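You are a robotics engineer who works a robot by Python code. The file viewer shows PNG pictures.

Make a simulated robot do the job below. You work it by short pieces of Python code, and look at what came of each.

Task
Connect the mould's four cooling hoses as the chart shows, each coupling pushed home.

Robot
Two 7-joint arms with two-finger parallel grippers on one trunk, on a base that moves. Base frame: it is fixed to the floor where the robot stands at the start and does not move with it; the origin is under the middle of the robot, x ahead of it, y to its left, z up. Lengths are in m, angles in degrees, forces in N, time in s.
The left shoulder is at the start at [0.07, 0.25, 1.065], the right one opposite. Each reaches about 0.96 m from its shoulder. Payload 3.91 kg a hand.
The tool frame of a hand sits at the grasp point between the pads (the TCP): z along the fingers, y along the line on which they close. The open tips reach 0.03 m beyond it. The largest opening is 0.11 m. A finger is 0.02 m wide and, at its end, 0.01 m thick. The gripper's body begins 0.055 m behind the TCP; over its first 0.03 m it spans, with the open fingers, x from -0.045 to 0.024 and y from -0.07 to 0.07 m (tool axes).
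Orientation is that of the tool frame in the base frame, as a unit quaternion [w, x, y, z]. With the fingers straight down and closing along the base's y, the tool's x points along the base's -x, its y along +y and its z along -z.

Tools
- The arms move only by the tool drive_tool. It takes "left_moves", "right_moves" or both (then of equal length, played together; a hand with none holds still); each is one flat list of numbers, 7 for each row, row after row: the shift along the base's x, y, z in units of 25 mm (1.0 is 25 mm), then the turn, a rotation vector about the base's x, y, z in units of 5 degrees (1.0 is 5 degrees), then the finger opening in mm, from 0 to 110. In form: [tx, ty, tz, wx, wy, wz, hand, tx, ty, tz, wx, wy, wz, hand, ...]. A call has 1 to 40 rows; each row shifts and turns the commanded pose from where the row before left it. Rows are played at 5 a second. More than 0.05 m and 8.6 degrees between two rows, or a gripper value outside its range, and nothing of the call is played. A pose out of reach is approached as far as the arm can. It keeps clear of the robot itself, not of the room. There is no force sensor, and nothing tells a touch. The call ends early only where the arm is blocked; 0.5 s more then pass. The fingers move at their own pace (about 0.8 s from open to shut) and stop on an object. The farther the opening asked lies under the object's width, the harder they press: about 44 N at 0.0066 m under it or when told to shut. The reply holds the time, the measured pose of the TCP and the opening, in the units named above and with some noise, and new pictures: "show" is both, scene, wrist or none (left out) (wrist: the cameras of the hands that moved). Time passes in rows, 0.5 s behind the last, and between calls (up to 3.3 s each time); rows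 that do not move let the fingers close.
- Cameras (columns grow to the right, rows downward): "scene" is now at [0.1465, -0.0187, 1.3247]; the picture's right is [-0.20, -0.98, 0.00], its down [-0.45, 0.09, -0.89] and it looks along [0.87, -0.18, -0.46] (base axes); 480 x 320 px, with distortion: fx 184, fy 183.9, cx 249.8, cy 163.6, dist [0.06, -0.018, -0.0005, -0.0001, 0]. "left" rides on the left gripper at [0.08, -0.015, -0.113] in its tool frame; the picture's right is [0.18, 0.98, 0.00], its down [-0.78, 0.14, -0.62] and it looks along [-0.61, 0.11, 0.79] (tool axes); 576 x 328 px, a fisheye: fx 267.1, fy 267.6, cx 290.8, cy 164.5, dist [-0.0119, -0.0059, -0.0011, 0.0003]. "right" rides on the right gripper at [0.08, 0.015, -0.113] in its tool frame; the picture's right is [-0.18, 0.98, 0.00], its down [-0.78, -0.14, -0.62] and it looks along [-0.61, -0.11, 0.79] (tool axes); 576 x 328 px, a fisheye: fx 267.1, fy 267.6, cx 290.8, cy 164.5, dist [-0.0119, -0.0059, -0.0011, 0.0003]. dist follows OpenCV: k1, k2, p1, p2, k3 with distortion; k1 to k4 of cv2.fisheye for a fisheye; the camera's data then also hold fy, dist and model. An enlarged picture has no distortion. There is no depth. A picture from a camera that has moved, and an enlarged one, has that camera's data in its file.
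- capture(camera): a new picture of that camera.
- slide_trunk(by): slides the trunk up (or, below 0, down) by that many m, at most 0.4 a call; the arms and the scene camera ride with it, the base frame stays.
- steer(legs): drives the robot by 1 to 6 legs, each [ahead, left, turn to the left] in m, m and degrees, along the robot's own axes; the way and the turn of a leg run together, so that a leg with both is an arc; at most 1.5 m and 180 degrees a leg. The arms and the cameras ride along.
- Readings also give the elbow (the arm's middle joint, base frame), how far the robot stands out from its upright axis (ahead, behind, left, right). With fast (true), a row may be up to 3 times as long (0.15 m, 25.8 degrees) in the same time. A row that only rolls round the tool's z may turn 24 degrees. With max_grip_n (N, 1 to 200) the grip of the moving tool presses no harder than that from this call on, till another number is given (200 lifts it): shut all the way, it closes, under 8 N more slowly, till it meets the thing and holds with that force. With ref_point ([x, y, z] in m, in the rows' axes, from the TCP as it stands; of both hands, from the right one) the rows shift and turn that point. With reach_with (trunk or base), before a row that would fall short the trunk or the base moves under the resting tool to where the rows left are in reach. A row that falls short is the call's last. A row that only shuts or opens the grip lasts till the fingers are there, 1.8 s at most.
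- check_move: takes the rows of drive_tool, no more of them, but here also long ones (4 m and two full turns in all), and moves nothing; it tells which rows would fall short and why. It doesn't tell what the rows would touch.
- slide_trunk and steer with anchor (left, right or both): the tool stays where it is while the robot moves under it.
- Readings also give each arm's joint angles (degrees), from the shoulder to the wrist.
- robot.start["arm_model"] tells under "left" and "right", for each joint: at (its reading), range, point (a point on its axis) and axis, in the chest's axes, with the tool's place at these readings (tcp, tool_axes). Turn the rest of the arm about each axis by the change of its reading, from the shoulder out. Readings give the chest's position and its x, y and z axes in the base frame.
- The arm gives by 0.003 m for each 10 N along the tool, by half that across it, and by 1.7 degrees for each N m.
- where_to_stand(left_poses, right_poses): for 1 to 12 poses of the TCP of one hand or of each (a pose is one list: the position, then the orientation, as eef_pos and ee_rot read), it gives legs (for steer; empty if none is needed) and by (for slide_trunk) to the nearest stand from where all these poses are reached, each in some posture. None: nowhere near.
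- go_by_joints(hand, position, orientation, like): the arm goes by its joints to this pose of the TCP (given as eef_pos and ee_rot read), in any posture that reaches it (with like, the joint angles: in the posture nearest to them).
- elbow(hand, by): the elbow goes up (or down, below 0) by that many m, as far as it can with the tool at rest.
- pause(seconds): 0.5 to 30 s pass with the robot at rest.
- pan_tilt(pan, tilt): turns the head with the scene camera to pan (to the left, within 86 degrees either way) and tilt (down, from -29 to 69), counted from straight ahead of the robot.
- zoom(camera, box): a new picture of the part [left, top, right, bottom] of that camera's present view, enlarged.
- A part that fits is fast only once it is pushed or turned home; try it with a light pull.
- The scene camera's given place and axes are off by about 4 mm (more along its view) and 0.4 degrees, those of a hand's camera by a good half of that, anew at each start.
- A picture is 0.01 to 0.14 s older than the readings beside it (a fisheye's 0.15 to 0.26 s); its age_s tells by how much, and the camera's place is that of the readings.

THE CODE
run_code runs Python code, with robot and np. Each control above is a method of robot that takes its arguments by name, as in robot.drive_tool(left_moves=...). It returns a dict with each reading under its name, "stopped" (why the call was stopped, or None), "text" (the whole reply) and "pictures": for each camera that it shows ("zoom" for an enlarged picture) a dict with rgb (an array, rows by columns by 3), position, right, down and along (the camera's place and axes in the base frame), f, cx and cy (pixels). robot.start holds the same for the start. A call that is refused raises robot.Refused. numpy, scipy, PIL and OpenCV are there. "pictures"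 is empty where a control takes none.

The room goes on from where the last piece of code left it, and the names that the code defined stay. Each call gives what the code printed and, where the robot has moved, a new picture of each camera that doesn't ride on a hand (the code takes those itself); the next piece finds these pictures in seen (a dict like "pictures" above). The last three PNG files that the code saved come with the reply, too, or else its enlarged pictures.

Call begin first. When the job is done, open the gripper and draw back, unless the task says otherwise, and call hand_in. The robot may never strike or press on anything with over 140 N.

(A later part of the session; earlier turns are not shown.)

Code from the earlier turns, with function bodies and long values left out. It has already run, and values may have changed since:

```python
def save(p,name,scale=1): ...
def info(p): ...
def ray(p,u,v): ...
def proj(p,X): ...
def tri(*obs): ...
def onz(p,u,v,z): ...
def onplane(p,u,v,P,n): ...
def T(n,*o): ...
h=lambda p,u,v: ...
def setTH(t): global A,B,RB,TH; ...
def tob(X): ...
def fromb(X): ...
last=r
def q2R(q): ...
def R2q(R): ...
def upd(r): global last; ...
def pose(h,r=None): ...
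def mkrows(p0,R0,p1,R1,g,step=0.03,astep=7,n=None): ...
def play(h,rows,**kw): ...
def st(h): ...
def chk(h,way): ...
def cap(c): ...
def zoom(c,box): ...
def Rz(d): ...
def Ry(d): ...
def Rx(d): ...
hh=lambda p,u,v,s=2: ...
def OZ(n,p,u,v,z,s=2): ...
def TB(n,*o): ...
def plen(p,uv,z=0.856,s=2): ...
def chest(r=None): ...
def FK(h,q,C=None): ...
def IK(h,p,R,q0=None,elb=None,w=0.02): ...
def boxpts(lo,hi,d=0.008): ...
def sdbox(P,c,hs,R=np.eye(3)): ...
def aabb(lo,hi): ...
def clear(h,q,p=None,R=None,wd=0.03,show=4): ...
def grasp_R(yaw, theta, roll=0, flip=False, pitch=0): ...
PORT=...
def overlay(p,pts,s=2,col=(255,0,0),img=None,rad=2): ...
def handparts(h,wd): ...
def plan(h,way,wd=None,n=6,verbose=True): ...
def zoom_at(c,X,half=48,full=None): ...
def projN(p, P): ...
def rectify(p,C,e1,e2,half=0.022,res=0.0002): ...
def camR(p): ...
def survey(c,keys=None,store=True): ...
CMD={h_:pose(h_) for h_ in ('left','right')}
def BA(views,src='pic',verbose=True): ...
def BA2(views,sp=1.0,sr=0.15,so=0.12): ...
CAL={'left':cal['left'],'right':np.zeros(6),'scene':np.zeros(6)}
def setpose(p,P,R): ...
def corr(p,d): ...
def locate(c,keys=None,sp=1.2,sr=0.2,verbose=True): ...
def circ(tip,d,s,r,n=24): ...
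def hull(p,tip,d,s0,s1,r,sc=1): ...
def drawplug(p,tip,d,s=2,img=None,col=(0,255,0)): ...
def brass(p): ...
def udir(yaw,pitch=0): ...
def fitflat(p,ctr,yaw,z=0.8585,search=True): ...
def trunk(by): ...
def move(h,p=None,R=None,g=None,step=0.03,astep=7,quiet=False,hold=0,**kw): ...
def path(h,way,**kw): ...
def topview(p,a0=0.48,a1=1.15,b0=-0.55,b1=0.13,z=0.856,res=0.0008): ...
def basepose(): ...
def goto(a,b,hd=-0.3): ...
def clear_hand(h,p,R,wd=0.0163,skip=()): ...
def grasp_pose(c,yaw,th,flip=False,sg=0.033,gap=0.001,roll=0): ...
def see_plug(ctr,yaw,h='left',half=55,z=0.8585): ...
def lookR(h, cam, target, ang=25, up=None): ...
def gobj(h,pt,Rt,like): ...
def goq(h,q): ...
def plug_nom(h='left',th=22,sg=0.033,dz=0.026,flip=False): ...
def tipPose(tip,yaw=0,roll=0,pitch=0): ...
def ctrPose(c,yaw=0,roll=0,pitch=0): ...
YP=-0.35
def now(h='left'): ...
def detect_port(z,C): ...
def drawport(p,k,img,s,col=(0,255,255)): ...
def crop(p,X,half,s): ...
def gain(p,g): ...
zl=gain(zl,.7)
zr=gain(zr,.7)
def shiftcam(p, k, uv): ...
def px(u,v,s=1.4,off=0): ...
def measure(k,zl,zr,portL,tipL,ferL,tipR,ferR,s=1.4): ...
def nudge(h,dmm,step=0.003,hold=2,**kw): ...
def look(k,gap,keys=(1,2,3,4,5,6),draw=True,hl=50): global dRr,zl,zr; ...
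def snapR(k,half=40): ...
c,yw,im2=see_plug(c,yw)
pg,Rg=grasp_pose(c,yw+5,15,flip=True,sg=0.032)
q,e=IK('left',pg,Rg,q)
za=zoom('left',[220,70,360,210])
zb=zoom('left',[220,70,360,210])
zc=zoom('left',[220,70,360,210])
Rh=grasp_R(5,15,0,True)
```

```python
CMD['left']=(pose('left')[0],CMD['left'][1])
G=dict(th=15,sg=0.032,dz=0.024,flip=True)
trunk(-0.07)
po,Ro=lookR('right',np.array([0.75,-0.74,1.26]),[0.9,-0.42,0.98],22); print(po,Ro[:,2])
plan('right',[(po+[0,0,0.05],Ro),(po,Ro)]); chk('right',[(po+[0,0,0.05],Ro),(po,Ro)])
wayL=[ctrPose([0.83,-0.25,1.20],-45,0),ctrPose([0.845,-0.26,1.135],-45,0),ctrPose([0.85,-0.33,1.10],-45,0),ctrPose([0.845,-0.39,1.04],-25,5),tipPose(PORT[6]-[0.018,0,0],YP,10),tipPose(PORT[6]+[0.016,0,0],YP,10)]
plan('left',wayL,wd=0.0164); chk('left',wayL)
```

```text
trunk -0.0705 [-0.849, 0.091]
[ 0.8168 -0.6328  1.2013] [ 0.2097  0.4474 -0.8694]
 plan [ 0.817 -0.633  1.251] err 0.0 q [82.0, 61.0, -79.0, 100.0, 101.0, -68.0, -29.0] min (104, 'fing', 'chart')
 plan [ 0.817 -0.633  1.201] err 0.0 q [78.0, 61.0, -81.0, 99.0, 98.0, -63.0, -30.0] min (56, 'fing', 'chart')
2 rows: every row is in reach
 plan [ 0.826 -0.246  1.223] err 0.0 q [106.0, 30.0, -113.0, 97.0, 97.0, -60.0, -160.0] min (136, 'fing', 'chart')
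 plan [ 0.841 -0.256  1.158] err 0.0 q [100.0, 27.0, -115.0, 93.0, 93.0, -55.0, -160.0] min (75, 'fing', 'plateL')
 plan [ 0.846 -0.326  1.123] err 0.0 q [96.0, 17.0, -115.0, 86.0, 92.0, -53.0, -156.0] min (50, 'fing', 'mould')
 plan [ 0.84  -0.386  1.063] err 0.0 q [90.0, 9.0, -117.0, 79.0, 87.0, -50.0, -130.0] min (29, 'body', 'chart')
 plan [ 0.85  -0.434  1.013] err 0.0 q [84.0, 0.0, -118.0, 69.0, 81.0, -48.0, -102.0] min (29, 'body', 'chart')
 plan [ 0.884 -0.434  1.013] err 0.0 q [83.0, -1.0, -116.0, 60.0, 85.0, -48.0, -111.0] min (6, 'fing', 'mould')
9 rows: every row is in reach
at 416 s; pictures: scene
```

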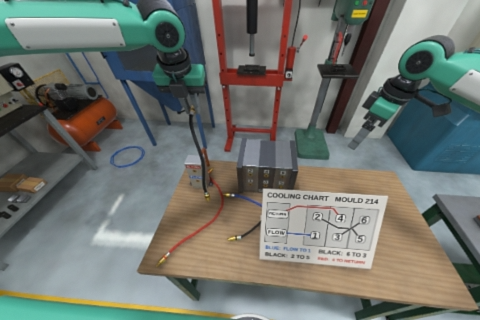

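```python
path('right',[(po+[0,0,0.05],Ro),(po,Ro)],hold=2); now('right')
path('left',[ctrPose([0.83,-0.21,1.25],-45,0)],step=0.008,astep=2.5); upd(robot.pause(seconds=3))
path('left',wayL[:1],step=0.006); upd(robot.pause(seconds=2))
upd(robot.pan_tilt(pan=5,tilt=48))
za=zoom('scene',[160,130,310,250])
path('left',wayL[1:2],step=0.005)
zb=zoom('scene',[160,130,310,250])
save(np.hstack([za['rgb'],zb['rgb']]),'a.png',1.6); save(cap('right'),'b.png',1.5)
```

```text
right p [ 0.8192 -0.6306  1.2515] x [-0.371 -0.787 -0.493] y [-0.903  0.43  -0.007] z [ 0.217  0.443 -0.87 ] w 0.1099 q [81.0, 61.0, -78.0, 101.0, 99.0, -68.0, -27.0] elb [ 0.473 -0.929  1.387]
right p [ 0.8192 -0.6308  1.2018] x [-0.368 -0.786 -0.496] y [-0.906  0.424  0.   ] z [ 0.21   0.449 -0.868] w 0.1099 q [77.0, 61.0, -80.0, 100.0, 98.0, -63.0, -30.0] elb [ 0.471 -0.931  1.374]
  clear [(57, 'fing', 'chart'), (119, 'body', 'chart'), (123, 'cam', 'chart'), (155, 'fing', 'guss')]
left p [ 0.8246 -0.2045  1.2735] x [ 0.684 -0.683  0.258] y [-0.706 -0.708 -0.002] z [ 0.184 -0.181 -0.966] w 0.0164 q [110.0, 37.0, -111.0, 100.0, 100.0, -65.0, -164.0] elb [0.58  0.132 1.523]
left p [ 0.8267 -0.2438  1.2235] x [ 0.684 -0.683  0.258] y [-0.706 -0.708 -0.002] z [ 0.184 -0.181 -0.966] w 0.0164 q [106.0, 31.0, -112.0, 99.0, 96.0, -60.0, -160.0] elb [0.607 0.099 1.505]
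left p [ 0.841  -0.2539  1.1595] x [ 0.684 -0.683  0.258] y [-0.706 -0.708 -0.002] z [ 0.184 -0.181 -0.966] w 0.0164 q [100.0, 28.0, -115.0, 94.0, 92.0, -56.0, -160.0] elb [0.622 0.082 1.468]
at 437 s; pictures: scene, a.png, b.png
```

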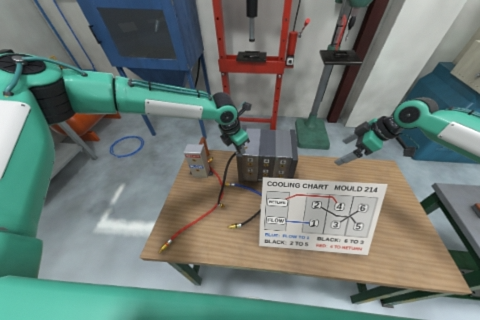

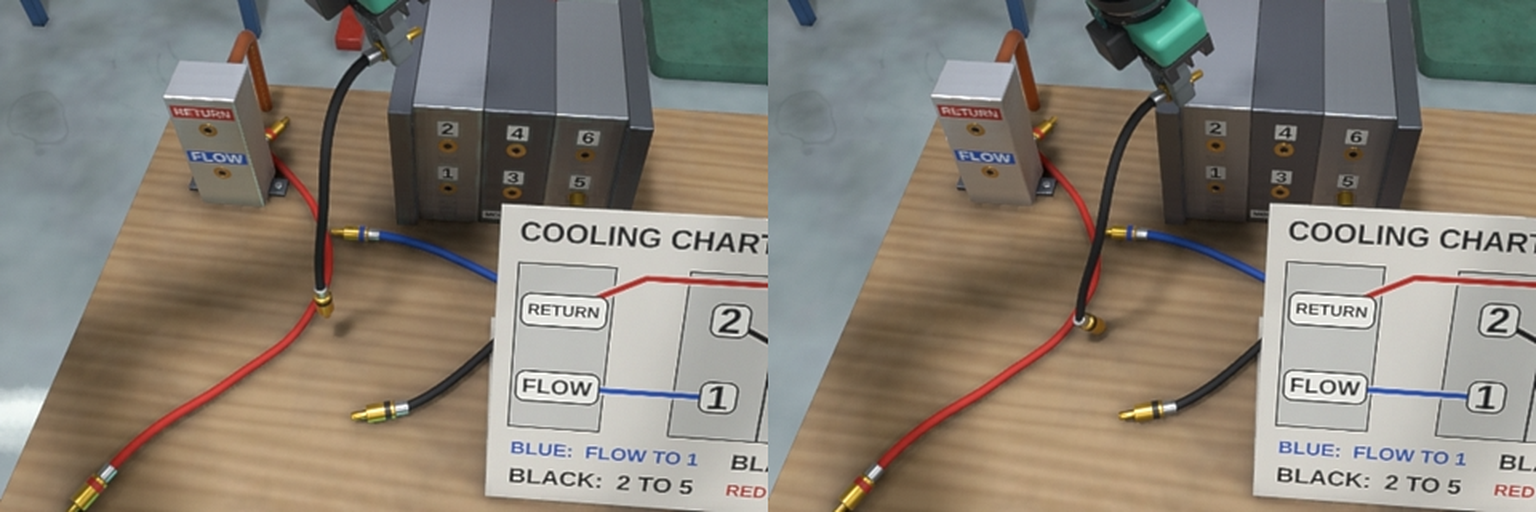

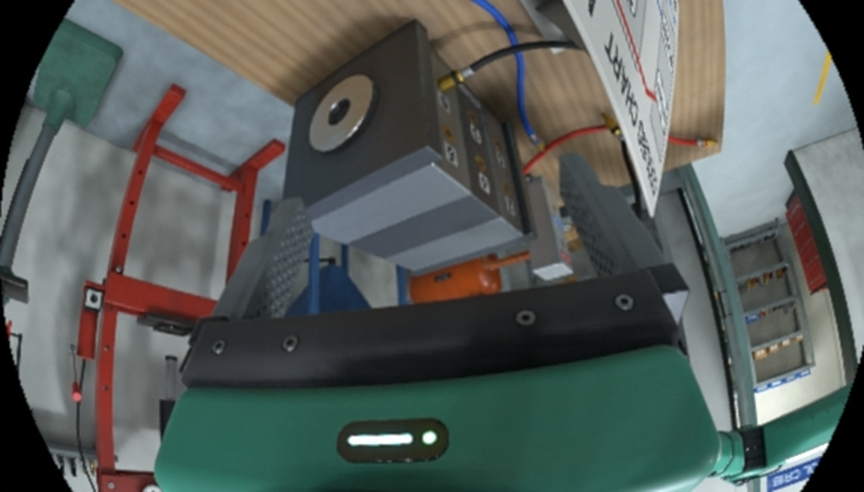

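```python
path('left',[ctrPose([0.855,-0.33,1.13],-45,0)],step=0.006)
za=zoom('scene',[160,130,310,250])
path('left',[ctrPose([0.855,-0.39,1.075],-35,3)],step=0.006,astep=3); now()
zb=zoom('scene',[160,130,310,250])
save(np.hstack([za['rgb'],zb['rgb']]),'a.png',1.6)
```

```text
left p [ 0.8514 -0.3246  1.1522] x [ 0.684 -0.683  0.258] y [-0.706 -0.708 -0.002] z [ 0.184 -0.181 -0.966] w 0.0164 q [99.0, 19.0, -114.0, 88.0, 93.0, -56.0, -156.0] elb [0.648 0.021 1.462]
left p [ 0.8533 -0.3849  1.0986] x [ 0.797 -0.547  0.256] y [-0.576 -0.816  0.049] z [ 0.182 -0.186 -0.966] w 0.0164 q [93.0, 10.0, -115.0, 80.0, 91.0, -53.0, -144.0] elb [ 0.662 -0.039  1.427]
  clear [(32, 'fing', 'mould'), (51, 'body', 'chart'), (74, 'fing', 'plateR'), (80, 'fing', 'chart')]
at 444 s; pictures: scene, a.png
```

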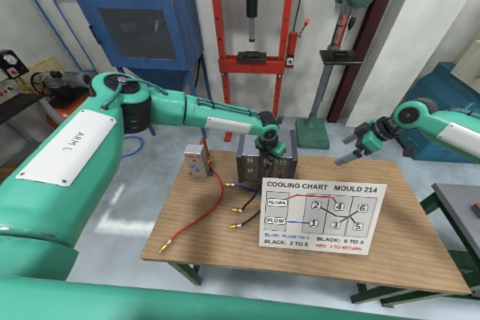

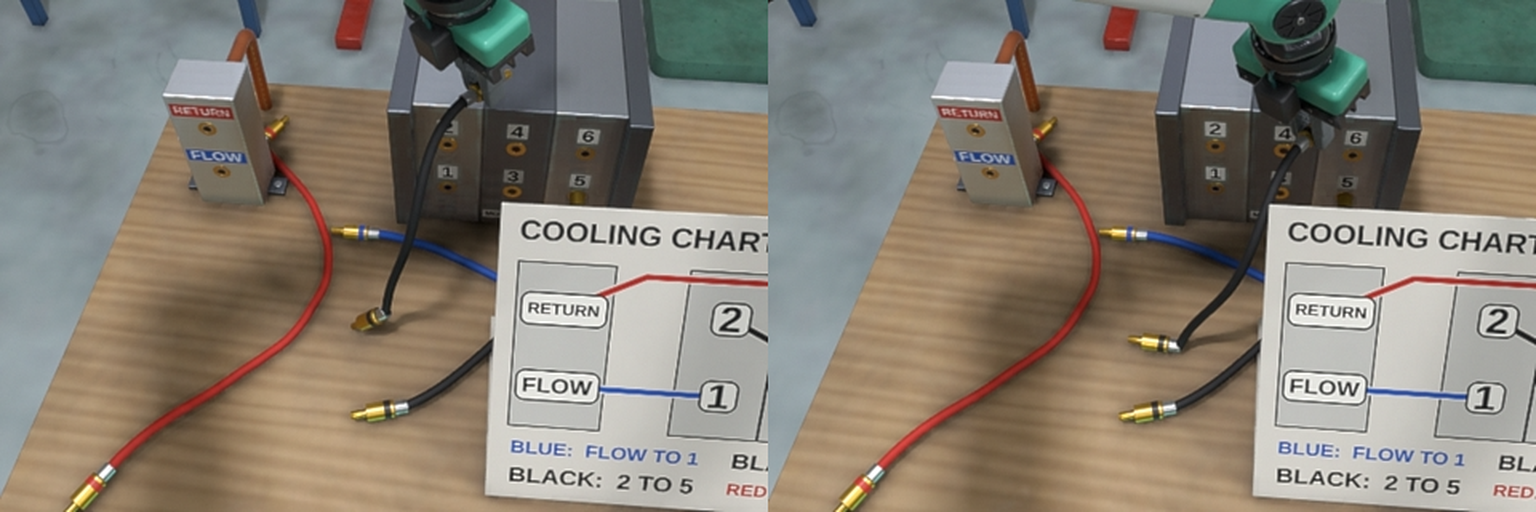

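```python
ORI=dict(yaw=YP,roll=10,pitch=0)
path('left',[tipPose(PORT[6]+[-0.018,0.01,0.025],-12,8),tipPose(PORT[6]-[0.020,0,0],**ORI)],step=0.006,astep=2.5,hold=2); now()
look(6,20,keys=(1,2,3,4,6),hl=60)
save(zoom('scene',[160,130,310,250]),'a.png',1.6)
```

```text
left p [ 0.8536 -0.4153  1.0384] x [ 0.95  -0.171  0.261] y [-0.211 -0.968  0.134] z [ 0.229 -0.183 -0.956] w 0.0164 q [88.0, 4.0, -118.0, 73.0, 84.0, -48.0, -116.0] elb [ 0.666 -0.081  1.389]
left p [ 0.8493 -0.4337  1.0133] x [0.966 0.037 0.256] y [-0.009 -0.985  0.174] z [ 0.258 -0.17  -0.951] w 0.0164 q [85.0, 1.0, -119.0, 71.0, 81.0, -47.0, -100.0] elb [ 0.665 -0.101  1.378]
  clear [(29, 'body', 'chart'), (31, 'wrist', 'chart'), (32, 'fing', 'plateR'), (38, 'flange', 'chart')]
locate right [4, 6] [ 0.77 -1.12  0.13  0.05 -0.05  0.07] res 0.06
at 449 s; pictures: scene, b.png, a.png
```

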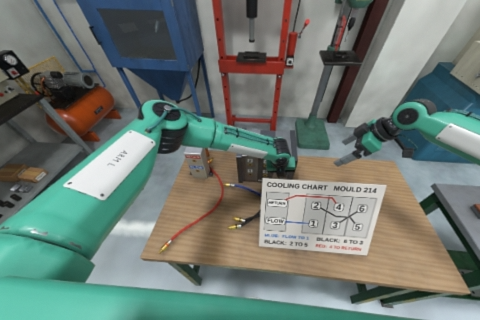

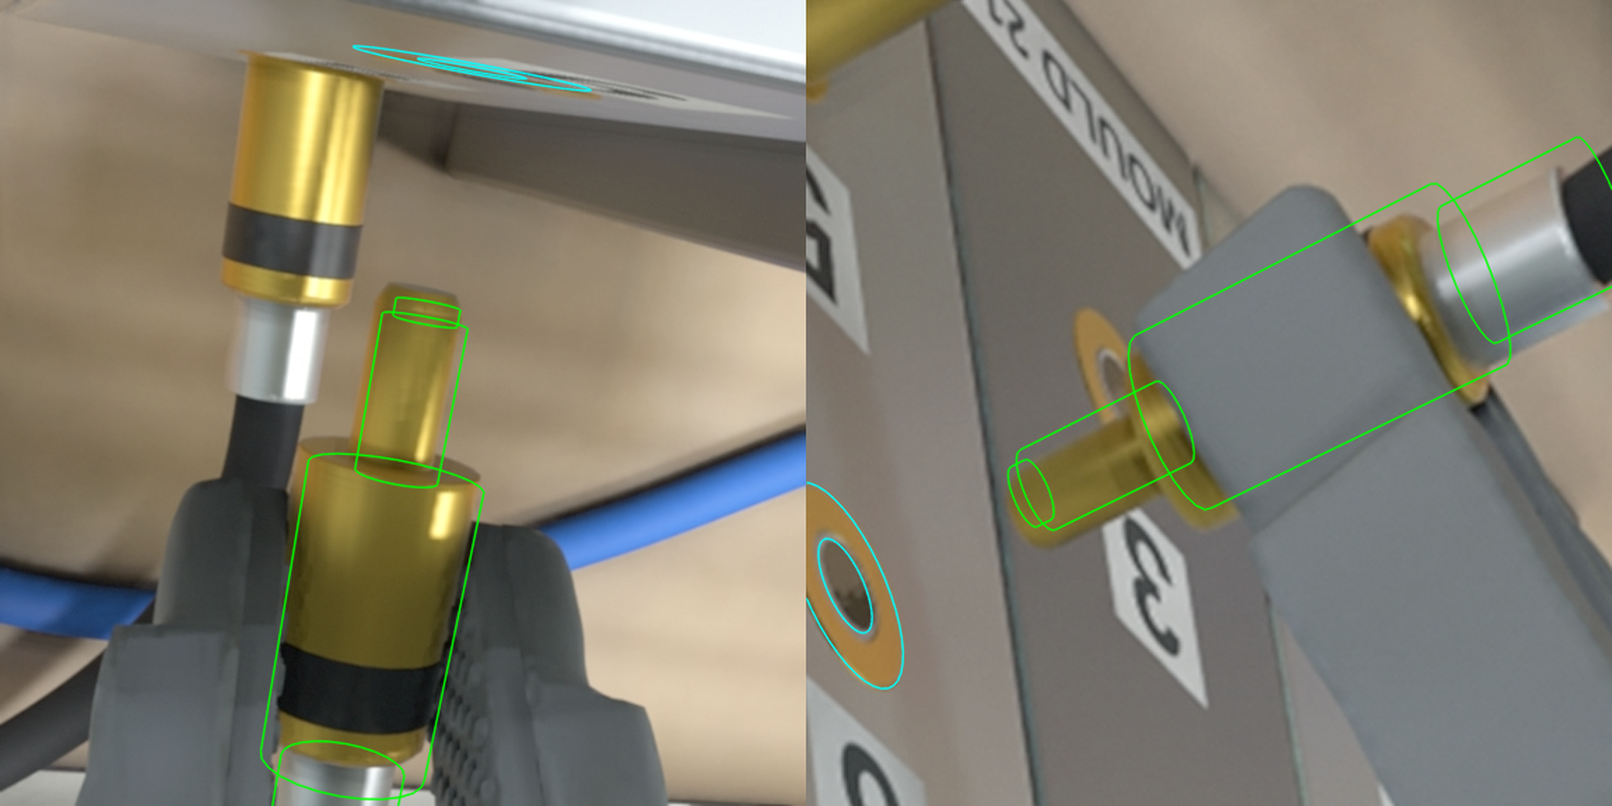

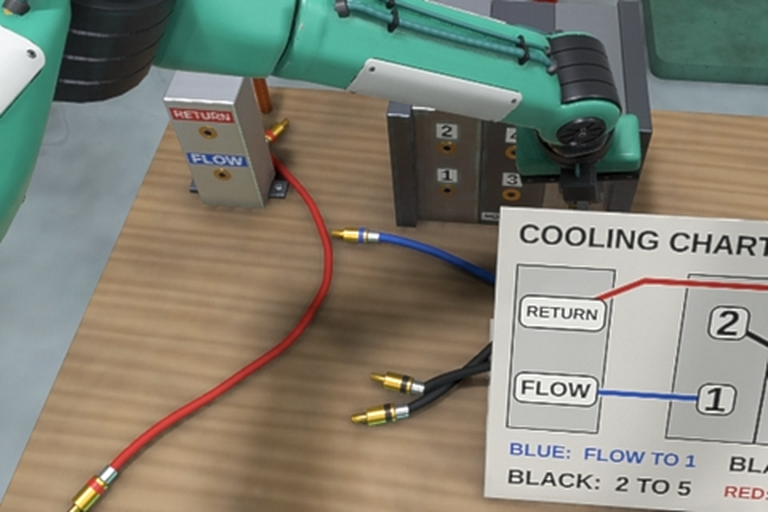

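```python
save(crop(zl,PORT[6],130,3),'a.png')
t,d=measure(6,zl,zr,(483,76),(420,289),(351,738),(1025,518),(1449,306))
```

```text
cam shift mm [ 0.4  1.1 -0.3]
tip-port mm [-18.5   2.4   0.3] [0.2, 0.2] [0.6, 0.6] len 44.2 yaw 1.0 pitch -0.6
at 449 s; pictures: a.png, b.png
```

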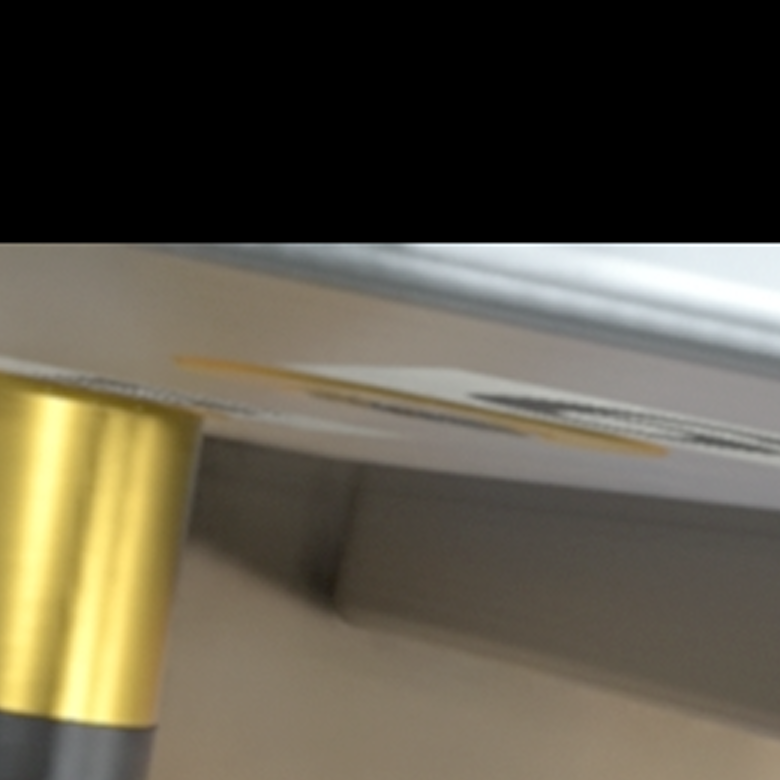

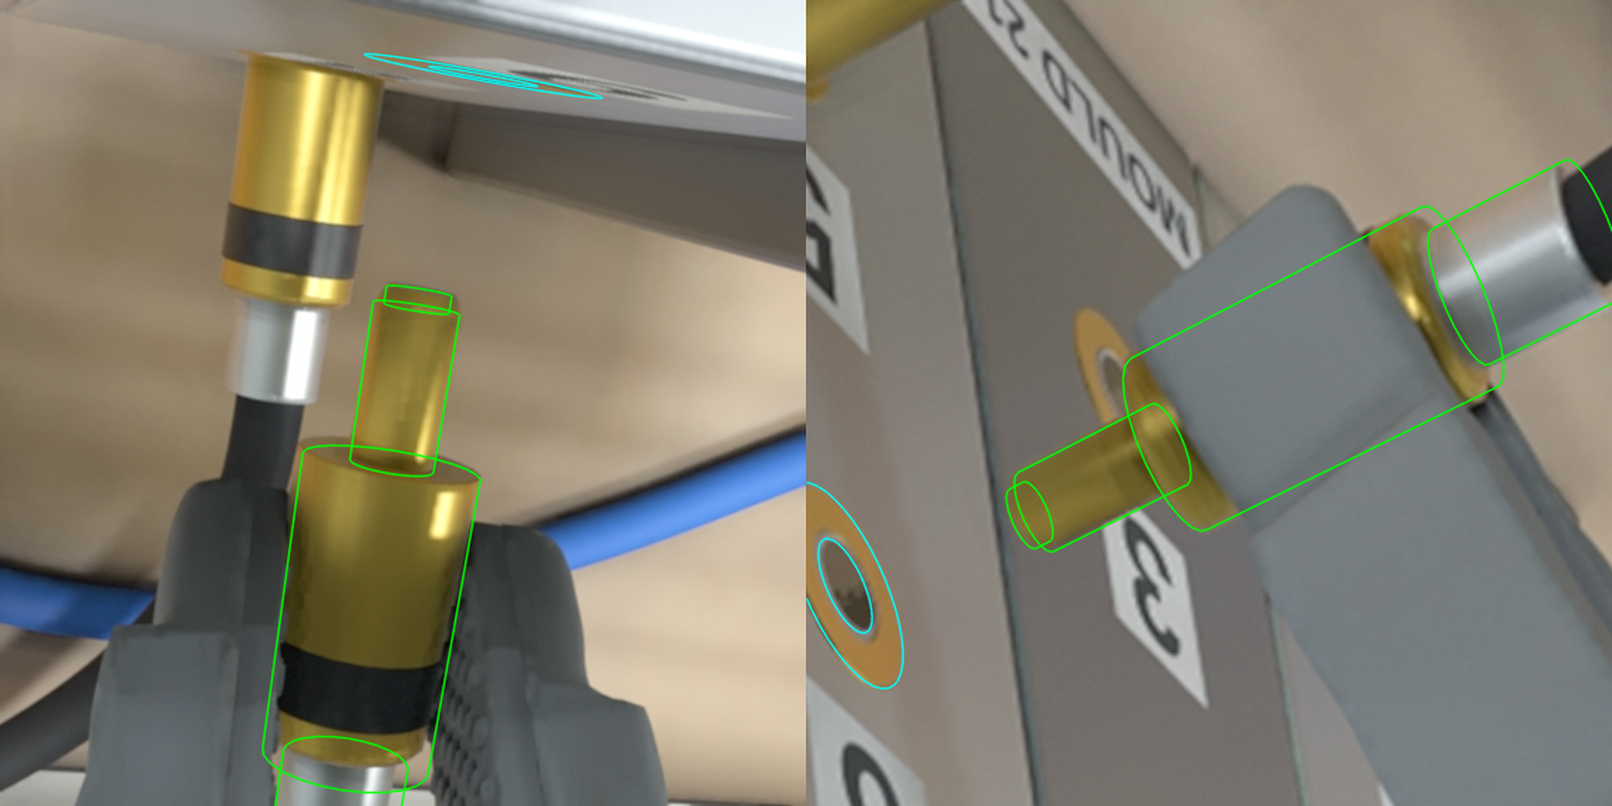

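```python
nudge('left',[5,-2.5,-0.3],hold=0); nudge('left',[10.5,0,0]); now()
look(6,3,keys=(1,2,4,6),hl=60)
```

```text
left p [ 0.8534 -0.437   1.0114] x [0.966 0.037 0.256] y [-0.009 -0.985  0.174] z [ 0.258 -0.17  -0.951] w 0.0164 q [85.0, 0.0, -119.0, 69.0, 82.0, -47.0, -102.0] elb [ 0.661 -0.104  1.376]
left p [ 0.8657 -0.4365  1.0152] x [0.966 0.035 0.256] y [-0.011 -0.985  0.174] z [ 0.258 -0.17  -0.951] w 0.0164 q [84.0, -0.0, -118.0, 67.0, 83.0, -47.0, -104.0] elb [ 0.665 -0.107  1.37 ]
  clear [(18, 'fing', 'plateR'), (25, 'fing', 'mould'), (27, 'body', 'plateR'), (32, 'body', 'mould')]
locate right [4] [ 0.13 -0.79 -0.19  0.07  0.01 -0.01] res 0.0
at 452 s; pictures: scene, b.png
```

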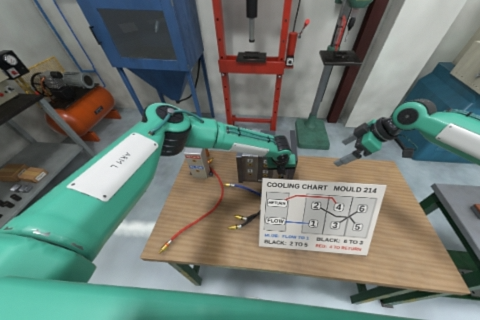

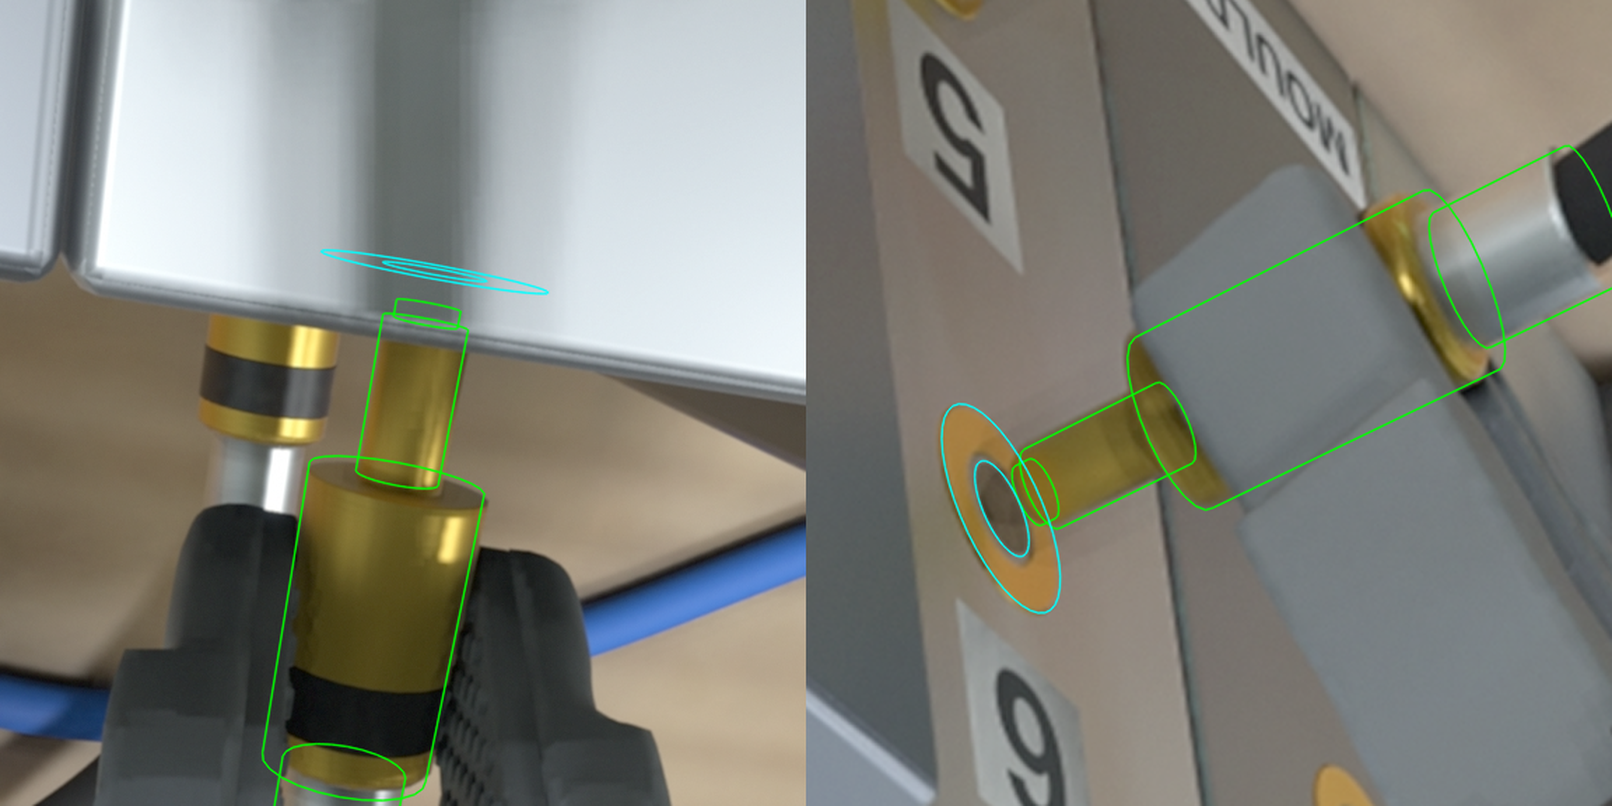

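```python
ims=[]
for s_ in (11,10,4):
    nudge('left',[s_,0,0],step=0.002); ims.append(snapR(6))
print(CMD['left'][0]); now()
save(np.hstack(ims),'a.png')
```

```text
left p [ 0.872  -0.4356  1.0137] x [0.968 0.037 0.25 ] y [-0.007 -0.985  0.173] z [ 0.253 -0.169 -0.953] w 0.0164 q [84.0, -1.0, -117.0, 64.0, 84.0, -48.0, -107.0] elb [ 0.66  -0.114  1.364]
left p [ 0.8807 -0.4358  1.0138] x [0.969 0.033 0.244] y [-0.01  -0.985  0.173] z [ 0.246 -0.17  -0.954] w 0.0164 q [83.0, -1.0, -116.0, 62.0, 85.0, -49.0, -110.0] elb [ 0.661 -0.12   1.361]
left p [ 0.8833 -0.4359  1.0139] x [0.97  0.035 0.242] y [-0.008 -0.985  0.173] z [ 0.245 -0.169 -0.955] w 0.0164 q [83.0, -1.0, -116.0, 61.0, 86.0, -49.0, -111.0] elb [ 0.66  -0.119  1.358]
[ 0.8886 -0.4365  1.0125]
  clear [(7, 'fing', 'mould'), (13, 'fing', 'plateR'), (13, 'body', 'mould'), (18, 'body', 'plateR')]
at 456 s; pictures: scene, a.png
```

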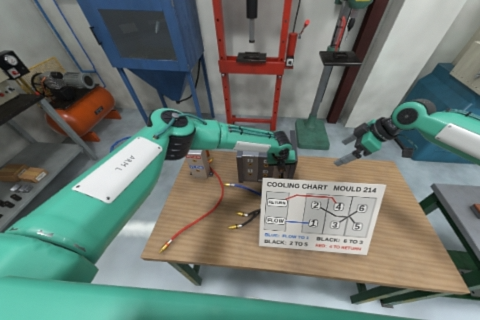

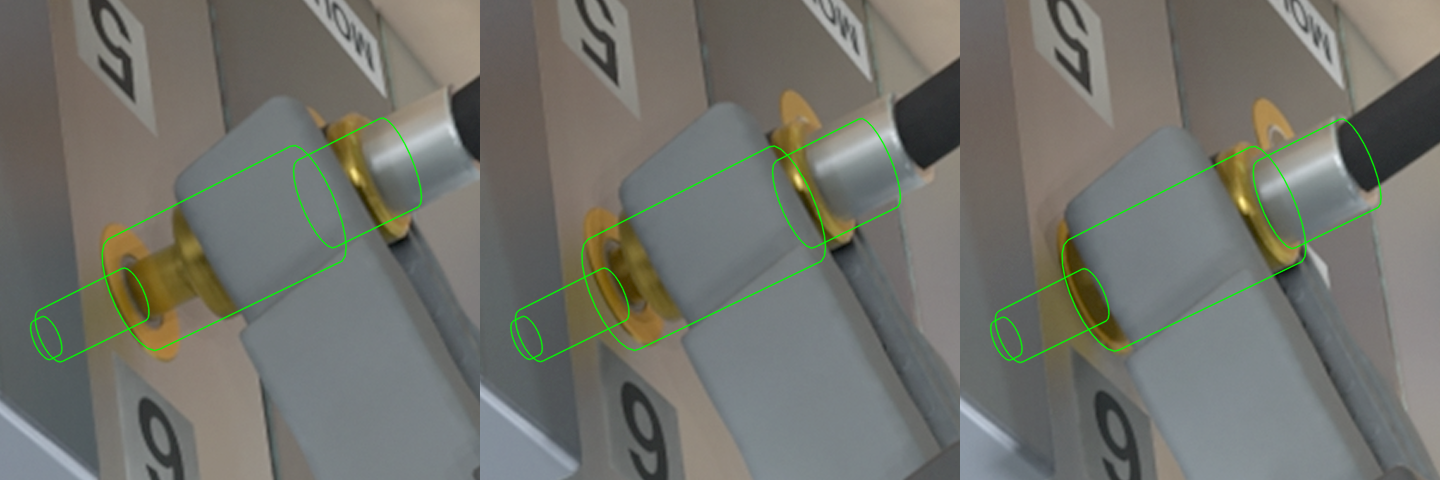

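```python
ims=[]
nudge('left',[2,0,0],step=0.001); ims.append(snapR(6))
nudge('left',[-11.5,0,0],step=0.002); ims.append(snapR(6))
nudge('left',[3,0,0],step=0.002,hold=0)
move('left',g=28,hold=2)
P,R=CMD['left']
path('left',[(P-R[:,2]*0.04+[-0.003,0,0],R)],step=0.008,hold=2); now()
dRr,v,imR=locate('right',keys=[1,2,3,4],sp=2); ims.append(snapR(6))
save(np.hstack(ims),'a.png')
```

```text
left p [ 0.8834 -0.4359  1.0139] x [0.97  0.035 0.24 ] y [-0.008 -0.985  0.174] z [ 0.242 -0.171 -0.955] w 0.0164 q [82.0, -1.0, -116.0, 60.0, 86.0, -49.0, -112.0] elb [ 0.664 -0.117  1.358]
left p [ 0.8828 -0.4364  1.0133] x [0.964 0.039 0.261] y [-0.008 -0.984  0.175] z [ 0.264 -0.171 -0.949] w 0.0164 q [83.0, -1.0, -117.0, 63.0, 84.0, -48.0, -108.0] elb [ 0.663 -0.113  1.361]
left p [ 0.8829 -0.4363  1.0134] x [0.965 0.037 0.259] y [-0.01  -0.984  0.178] z [ 0.261 -0.175 -0.949] w 0.0164 q [84.0, -1.0, -118.0, 63.0, 85.0, -47.0, -109.0] elb [ 0.664 -0.117  1.366]
left p [ 0.8828 -0.437   1.0119] x [0.965 0.037 0.258] y [-0.009 -0.985  0.174] z [ 0.26  -0.171 -0.95 ] w 0.0283 q [84.0, -1.0, -118.0, 62.0, 85.0, -47.0, -109.0] elb [ 0.663 -0.116  1.365]
left p [ 0.8694 -0.4297  1.0504] x [0.965 0.037 0.258] y [-0.009 -0.985  0.174] z [ 0.26  -0.171 -0.95 ] w 0.0283 q [88.0, 2.0, -116.0, 70.0, 84.0, -50.0, -105.0] elb [ 0.665 -0.091  1.393]
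  clear [(17, 'fing', 'plateR'), (21, 'fing', 'mould'), (45, 'body', 'mould'), (56, 'body', 'chart')]
locate right [1] [ 0.16  0.37  0.07 -0.04  0.01  0.01] res 0.0
at 463 s; pictures: scene, a.png
```

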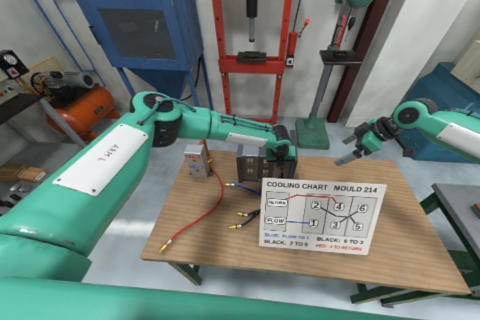

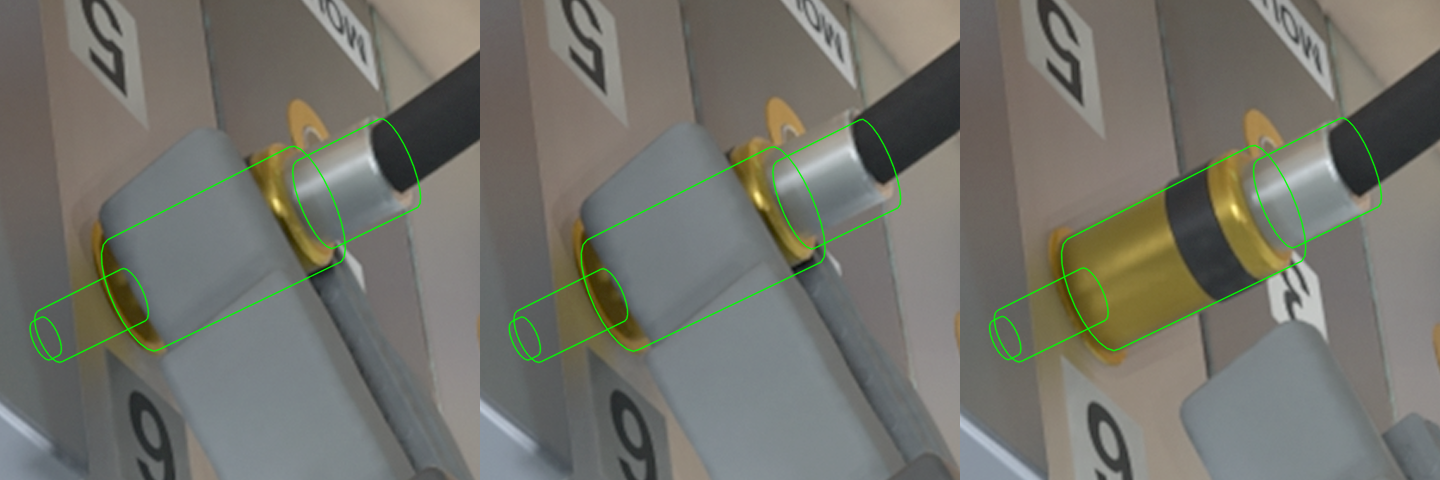

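```python
way=[(np.array([0.86,-0.40,1.11]),grasp_R(0,12,10,True)),(np.array([0.82,-0.26,1.16]),grasp_R(30,5,0,True)),(np.array([0.73,-0.22,1.08]),grasp_R(95,0,0,True))]
plan('left',way)
path('left',way,step=0.02,hold=1)
upd(robot.pause(seconds=1))
zt=corr(zoom('left',[150,0,430,230]),CAL['left'])
save(topview(zt,a0=0.58,a1=0.95,b0=-0.50,b1=-0.10,res=0.0005),'b.png'); save(cap('left'),'a.png',1.5)
```

```text
plan [ 0.86 -0.4   1.11] err 0.0 q [93.0, 7.0, -114.0, 76.0, 90.0, -55.0, -108.0] min (22, 'fing', 'plateR')
 plan [ 0.82 -0.26  1.16] err 0.0 q [102.0, 21.0, -117.0, 90.0, 97.0, -68.0, -83.0] min (48, 'fing', 'mould')
 plan [ 0.73 -0.22  1.08] err 0.0 q [99.0, 28.0, -124.0, 105.0, 90.0, -59.0, -11.0] min (83, 'body', 'chart')
left p [ 0.8589 -0.4     1.1113] x [0.977 0.039 0.209] y [ 0.002 -0.984  0.176] z [ 0.213 -0.171 -0.962] w 0.0283 q [93.0, 8.0, -114.0, 78.0, 89.0, -54.0, -107.0] elb [ 0.664 -0.054  1.434]
left p [ 0.8233 -0.2592  1.159 ] x [0.864 0.496 0.087] y [ 0.497 -0.868 -0.001] z [ 0.075  0.044 -0.996] w 0.0283 q [103.0, 21.0, -117.0, 91.0, 97.0, -68.0, -83.0] elb [0.638 0.039 1.489]
left p [ 0.7303 -0.2188  1.0793] x [-0.083  0.997  0.   ] y [0.997 0.083 0.   ] z [ 0.  0. -1.] w 0.0283 q [100.0, 28.0, -125.0, 106.0, 91.0, -58.0, -10.0] elb [0.623 0.08  1.466]
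at 470 s; pictures: scene, b.png, a.png
```

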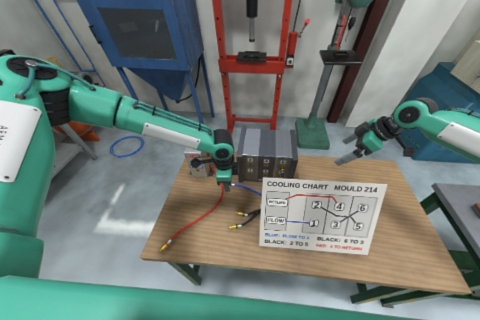

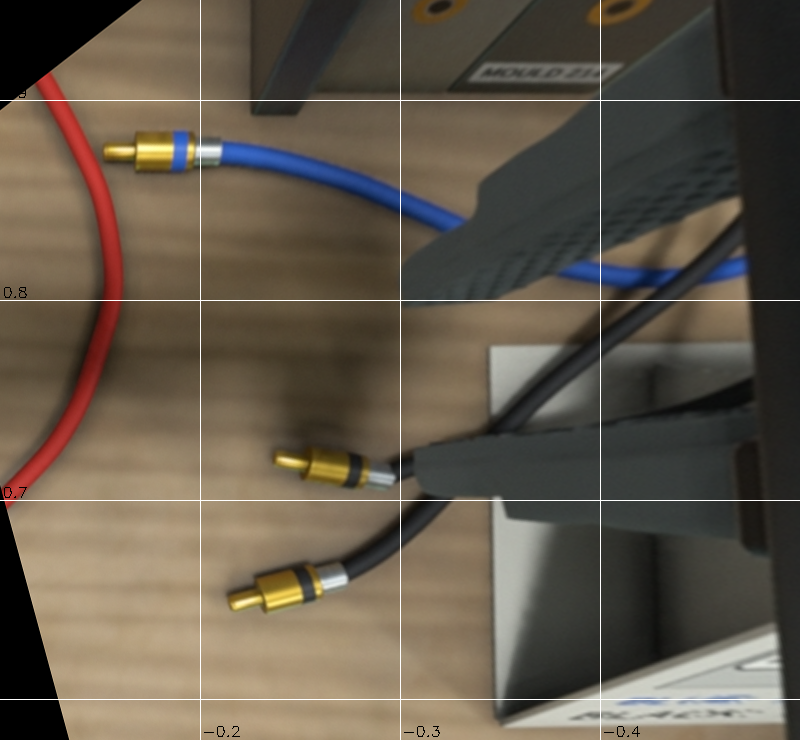

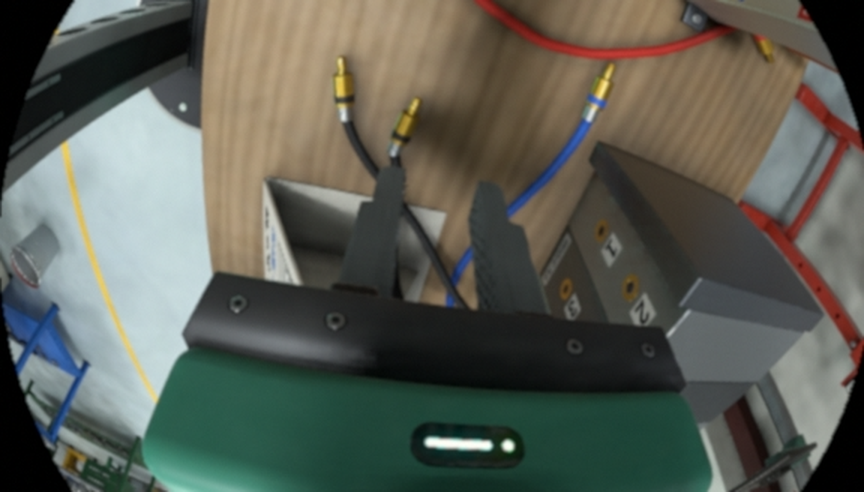

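```python
for c_,y_ in [((0.785,-0.227),90),((0.785,-0.227),110),((0.80,-0.23),100),((0.80,-0.23),120),((0.77,-0.22),110),((0.76,-0.21),40),((0.77,-0.22),10)]:
    pg,Rg=grasp_pose(np.array([*c_,0.8585]),y_,22)
    q,e=IK('left',pg,Rg,[70,20,-100,75,60,-85,min(165,55+y_)])
    print(c_,y_,q.round(),round(e,1),[x for x in clear('left',q,pg,Rg,show=4) if x[2]!='bench'])
```

```text
(0.785, -0.227) 90 [  62.   12. -101.   67.   59.  -84.  155.] 0.0 [(5, 'wrist', 'chart'), (27, 'fore', 'chart'), (38, 'body', 'plateL')]
(0.785, -0.227) 110 [ 61.  10. -99.  60.  66. -86. 168.] 0.0 [(24, 'body', 'plateL'), (24, 'wrist', 'plateL'), (25, 'wrist', 'mould')]
(0.8, -0.23) 100 [  62.    9. -100.   59.   63.  -85.  159.] 0.0 [(18, 'body', 'plateL'), (24, 'wrist', 'mould'), (26, 'body', 'mould')]
(0.8, -0.23) 120 [ 61.   8. -96.  53.  68. -87. 171.] 0.0 [(-1, 'wrist', 'mould'), (0, 'cam', 'mould'), (0, 'wrist', 'plateL'), (1, 'body', 'plateL')]
(0.77, -0.22) 110 [ 61.  13. -99.  65.  65. -87. 170.] 0.0 [(20, 'wrist', 'chart'), (33, 'wrist', 'plateL'), (35, 'body', 'plateL')]
(0.76, -0.21) 40 [  59.   24. -102.   87.   39.  -76.  120.] 0.0 [(11, 'cam', 'chart'), (37, 'wrist', 'chart'), (41, 'fore', 'chart')]
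(0.77, -0.22) 10 [ 56.  28. -98.  91.  33. -66.  91.] 0.0 [(56, 'body', 'chart'), (67, 'wrist', 'chart'), (70, 'fore', 'chart')]
at 470 s; pictures: none, as the robot has not moved
```

```python
ctr=np.array([0.717,-0.267,0.8585])
pg,Rg=grasp_pose(ctr,80,-10,flip=True,sg=0.030)
way=[(pg+[0,0.02,0.07],Rg),(pg+[0,0,0.025],Rg),(pg,Rg)]
plan('left',way)
path('left',way[:1],g=36,hold=3); now()
c,yw,im1=see_plug(ctr,80)
save(im1,'a.png'); save(cap('left'),'b.png',1.5)
```

```text
plan [ 0.718 -0.242  0.952] err 0.0 q [85.0, 25.0, -127.0, 96.0, 86.0, -43.0, -28.0] min (71, 'fing', 'bench')
 plan [ 0.718 -0.262  0.907] err 0.0 q [80.0, 21.0, -127.0, 90.0, 84.0, -41.0, -28.0] min (26, 'fing', 'bench')
 plan [ 0.718 -0.262  0.882] err 0.0 q [77.0, 20.0, -128.0, 86.0, 84.0, -39.0, -29.0] min (1, 'fing', 'bench')
left p [ 0.7194 -0.2417  0.9527] x [ 0.171  0.97  -0.171] y [ 0.985 -0.173  0.003] z [-0.027 -0.169 -0.985] w 0.0362 q [84.0, 27.0, -124.0, 97.0, 84.0, -45.0, -28.0] elb [0.627 0.074 1.361]
  clear [(71, 'fing', 'bench'), (75, 'body', 'chart'), (90, 'flange', 'chart'), (91, 'wrist', 'chart')]
plug [ 0.7153 -0.2678  0.8585] 80.4
at 472 s; pictures: scene, a.png, b.png
```

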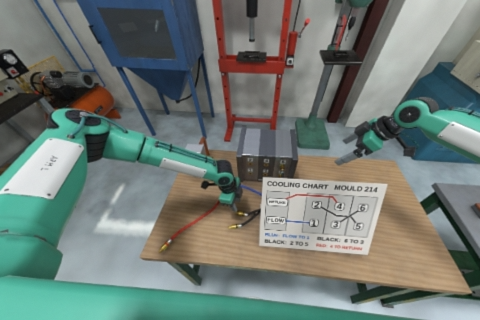

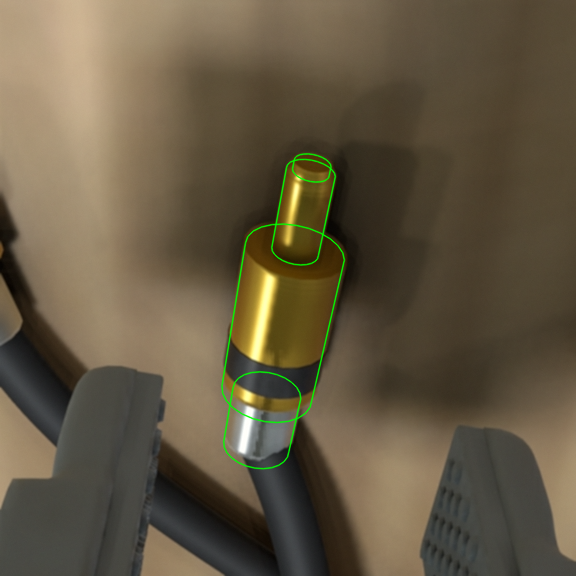

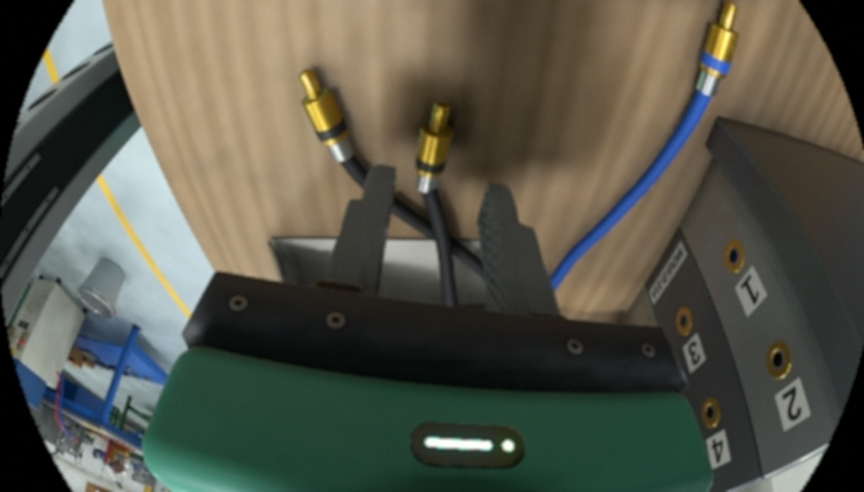

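```python
pg,Rg=grasp_pose(c,yw,-10,flip=True,sg=0.030,gap=0.001)
path('left',[(pg+[0,0,0.025],Rg),(pg,Rg)],step=0.012,g=32,hold=1); now()
move('left',g=0,hold=1)
p2,R2=grasp_pose(np.array([0.792,-0.222,0.8585]),98,-10,flip=True,sg=0.030,gap=0.002)
path('left',[(pg+[0.005,0.01,0.03],Rg),(p2+[0,0,0.03],R2),(p2,R2)],step=0.008,astep=3,hold=1); now()
save(cap('left'),'a.png',1.5); save(cap('right'),'b.png',1.5)
```

```text
left p [ 0.7172 -0.2625  0.9062] x [ 0.171  0.97  -0.171] y [ 0.985 -0.173 -0.   ] z [-0.03  -0.168 -0.985] w 0.0322 q [78.0, 23.0, -124.0, 91.0, 81.0, -44.0, -27.0] elb [0.633 0.049 1.326]
left p [ 0.7169 -0.2625  0.8838] x [ 0.169  0.971 -0.171] y [ 0.985 -0.172 -0.   ] z [-0.03  -0.168 -0.985] w 0.0322 q [76.0, 22.0, -124.0, 88.0, 80.0, -42.0, -28.0] elb [0.627 0.041 1.308]
  clear [(3, 'fing', 'bench'), (62, 'body', 'chart'), (63, 'wrist', 'chart'), (73, 'fore', 'chart')]
left p [ 0.717  -0.2626  0.8843] x [ 0.171  0.971 -0.169] y [ 0.985 -0.173 -0.001] z [-0.031 -0.167 -0.986] w 0.0163 q [76.0, 22.0, -124.0, 88.0, 80.0, -42.0, -28.0] elb [0.627 0.041 1.308]
left p [ 0.7213 -0.2517  0.9133] x [ 0.171  0.97  -0.171] y [ 0.985 -0.173 -0.   ] z [-0.03  -0.168 -0.985] w 0.0163 q [79.0, 24.0, -124.0, 91.0, 82.0, -44.0, -29.0] elb [0.626 0.058 1.33 ]
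left p [ 0.7934 -0.2162  0.9139] x [-0.131  0.976 -0.174] y [ 0.991  0.133 -0.001] z [ 0.022 -0.172 -0.985] w 0.0163 q [78.0, 26.0, -120.0, 81.0, 88.0, -44.0, -25.0] elb [0.623 0.067 1.325]
left p [ 0.7918 -0.2161  0.8838] x [-0.131  0.976 -0.174] y [ 0.991  0.133 -0.001] z [ 0.022 -0.172 -0.985] w 0.0163 q [75.0, 24.0, -121.0, 77.0, 88.0, -42.0, -26.0] elb [0.622 0.058 1.308]
  clear [(2, 'fing', 'bench'), (30, 'body', 'plateL'), (52, 'wrist', 'plateL'), (53, 'body', 'mould')]
at 480 s; pictures: scene, a.png, b.png
```

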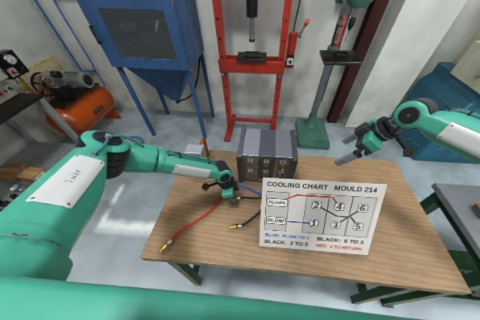

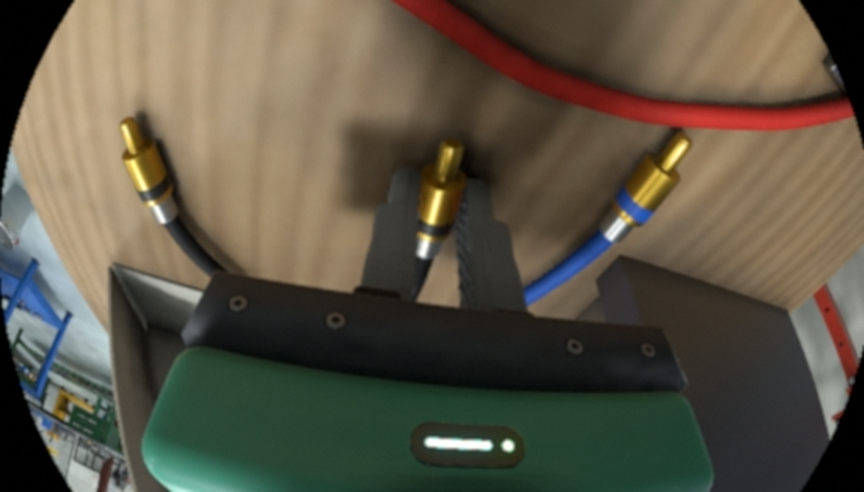

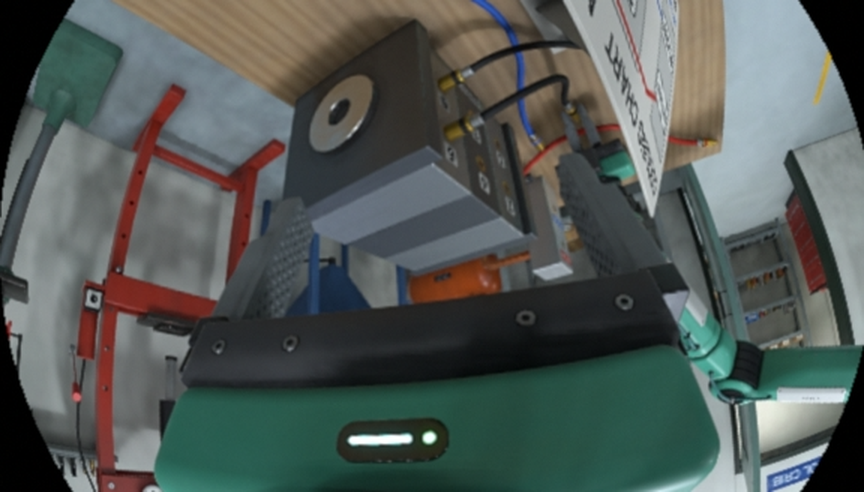

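```python
move('left',g=22,hold=3); move('left',g=34,hold=2)
path('left',[(p2+[0,0.01,0.07],R2)],step=0.012,hold=3)
c,yw,im1=see_plug(np.array([0.79,-0.225,0.8585]),98)
save(im1,'a.png'); save(cap('left'),'b.png',1.5)
pg,Rg=grasp_pose(c,yw,22)
q,e=IK('left',pg,Rg,[70,20,-100,75,60,-85,160]); print(q.round(),round(e,1),clear('left',q,pg,Rg,show=5))
```

```text
left p [ 0.7919 -0.2162  0.8839] x [-0.132  0.976 -0.175] y [ 0.991  0.133 -0.003] z [ 0.02  -0.174 -0.985] w 0.0224 q [75.0, 24.0, -121.0, 77.0, 88.0, -42.0, -26.0] elb [0.623 0.056 1.308]
left p [ 0.7921 -0.2161  0.8839] x [-0.132  0.976 -0.172] y [ 0.991  0.133 -0.002] z [ 0.021 -0.171 -0.985] w 0.0344 q [75.0, 24.0, -121.0, 77.0, 88.0, -42.0, -26.0] elb [0.623 0.056 1.308]
left p [ 0.7917 -0.2056  0.9541] x [-0.132  0.976 -0.172] y [ 0.991  0.133 -0.002] z [ 0.021 -0.171 -0.985] w 0.0344 q [82.0, 28.0, -120.0, 86.0, 89.0, -46.0, -24.0] elb [0.619 0.086 1.355]
plug [ 0.84   -0.311   0.8585] 149.0
[ 58. -19. -15.   6.  -0. -86. 172.] 6.5 [(-86, 'cam', 'mould'), (-49, 'wrist', 'mould'), (-44, 'fore', 'mould'), (-39, 'flange', 'mould'), (-35, 'body', 'mould')]
at 484 s; pictures: scene, a.png, b.png
```

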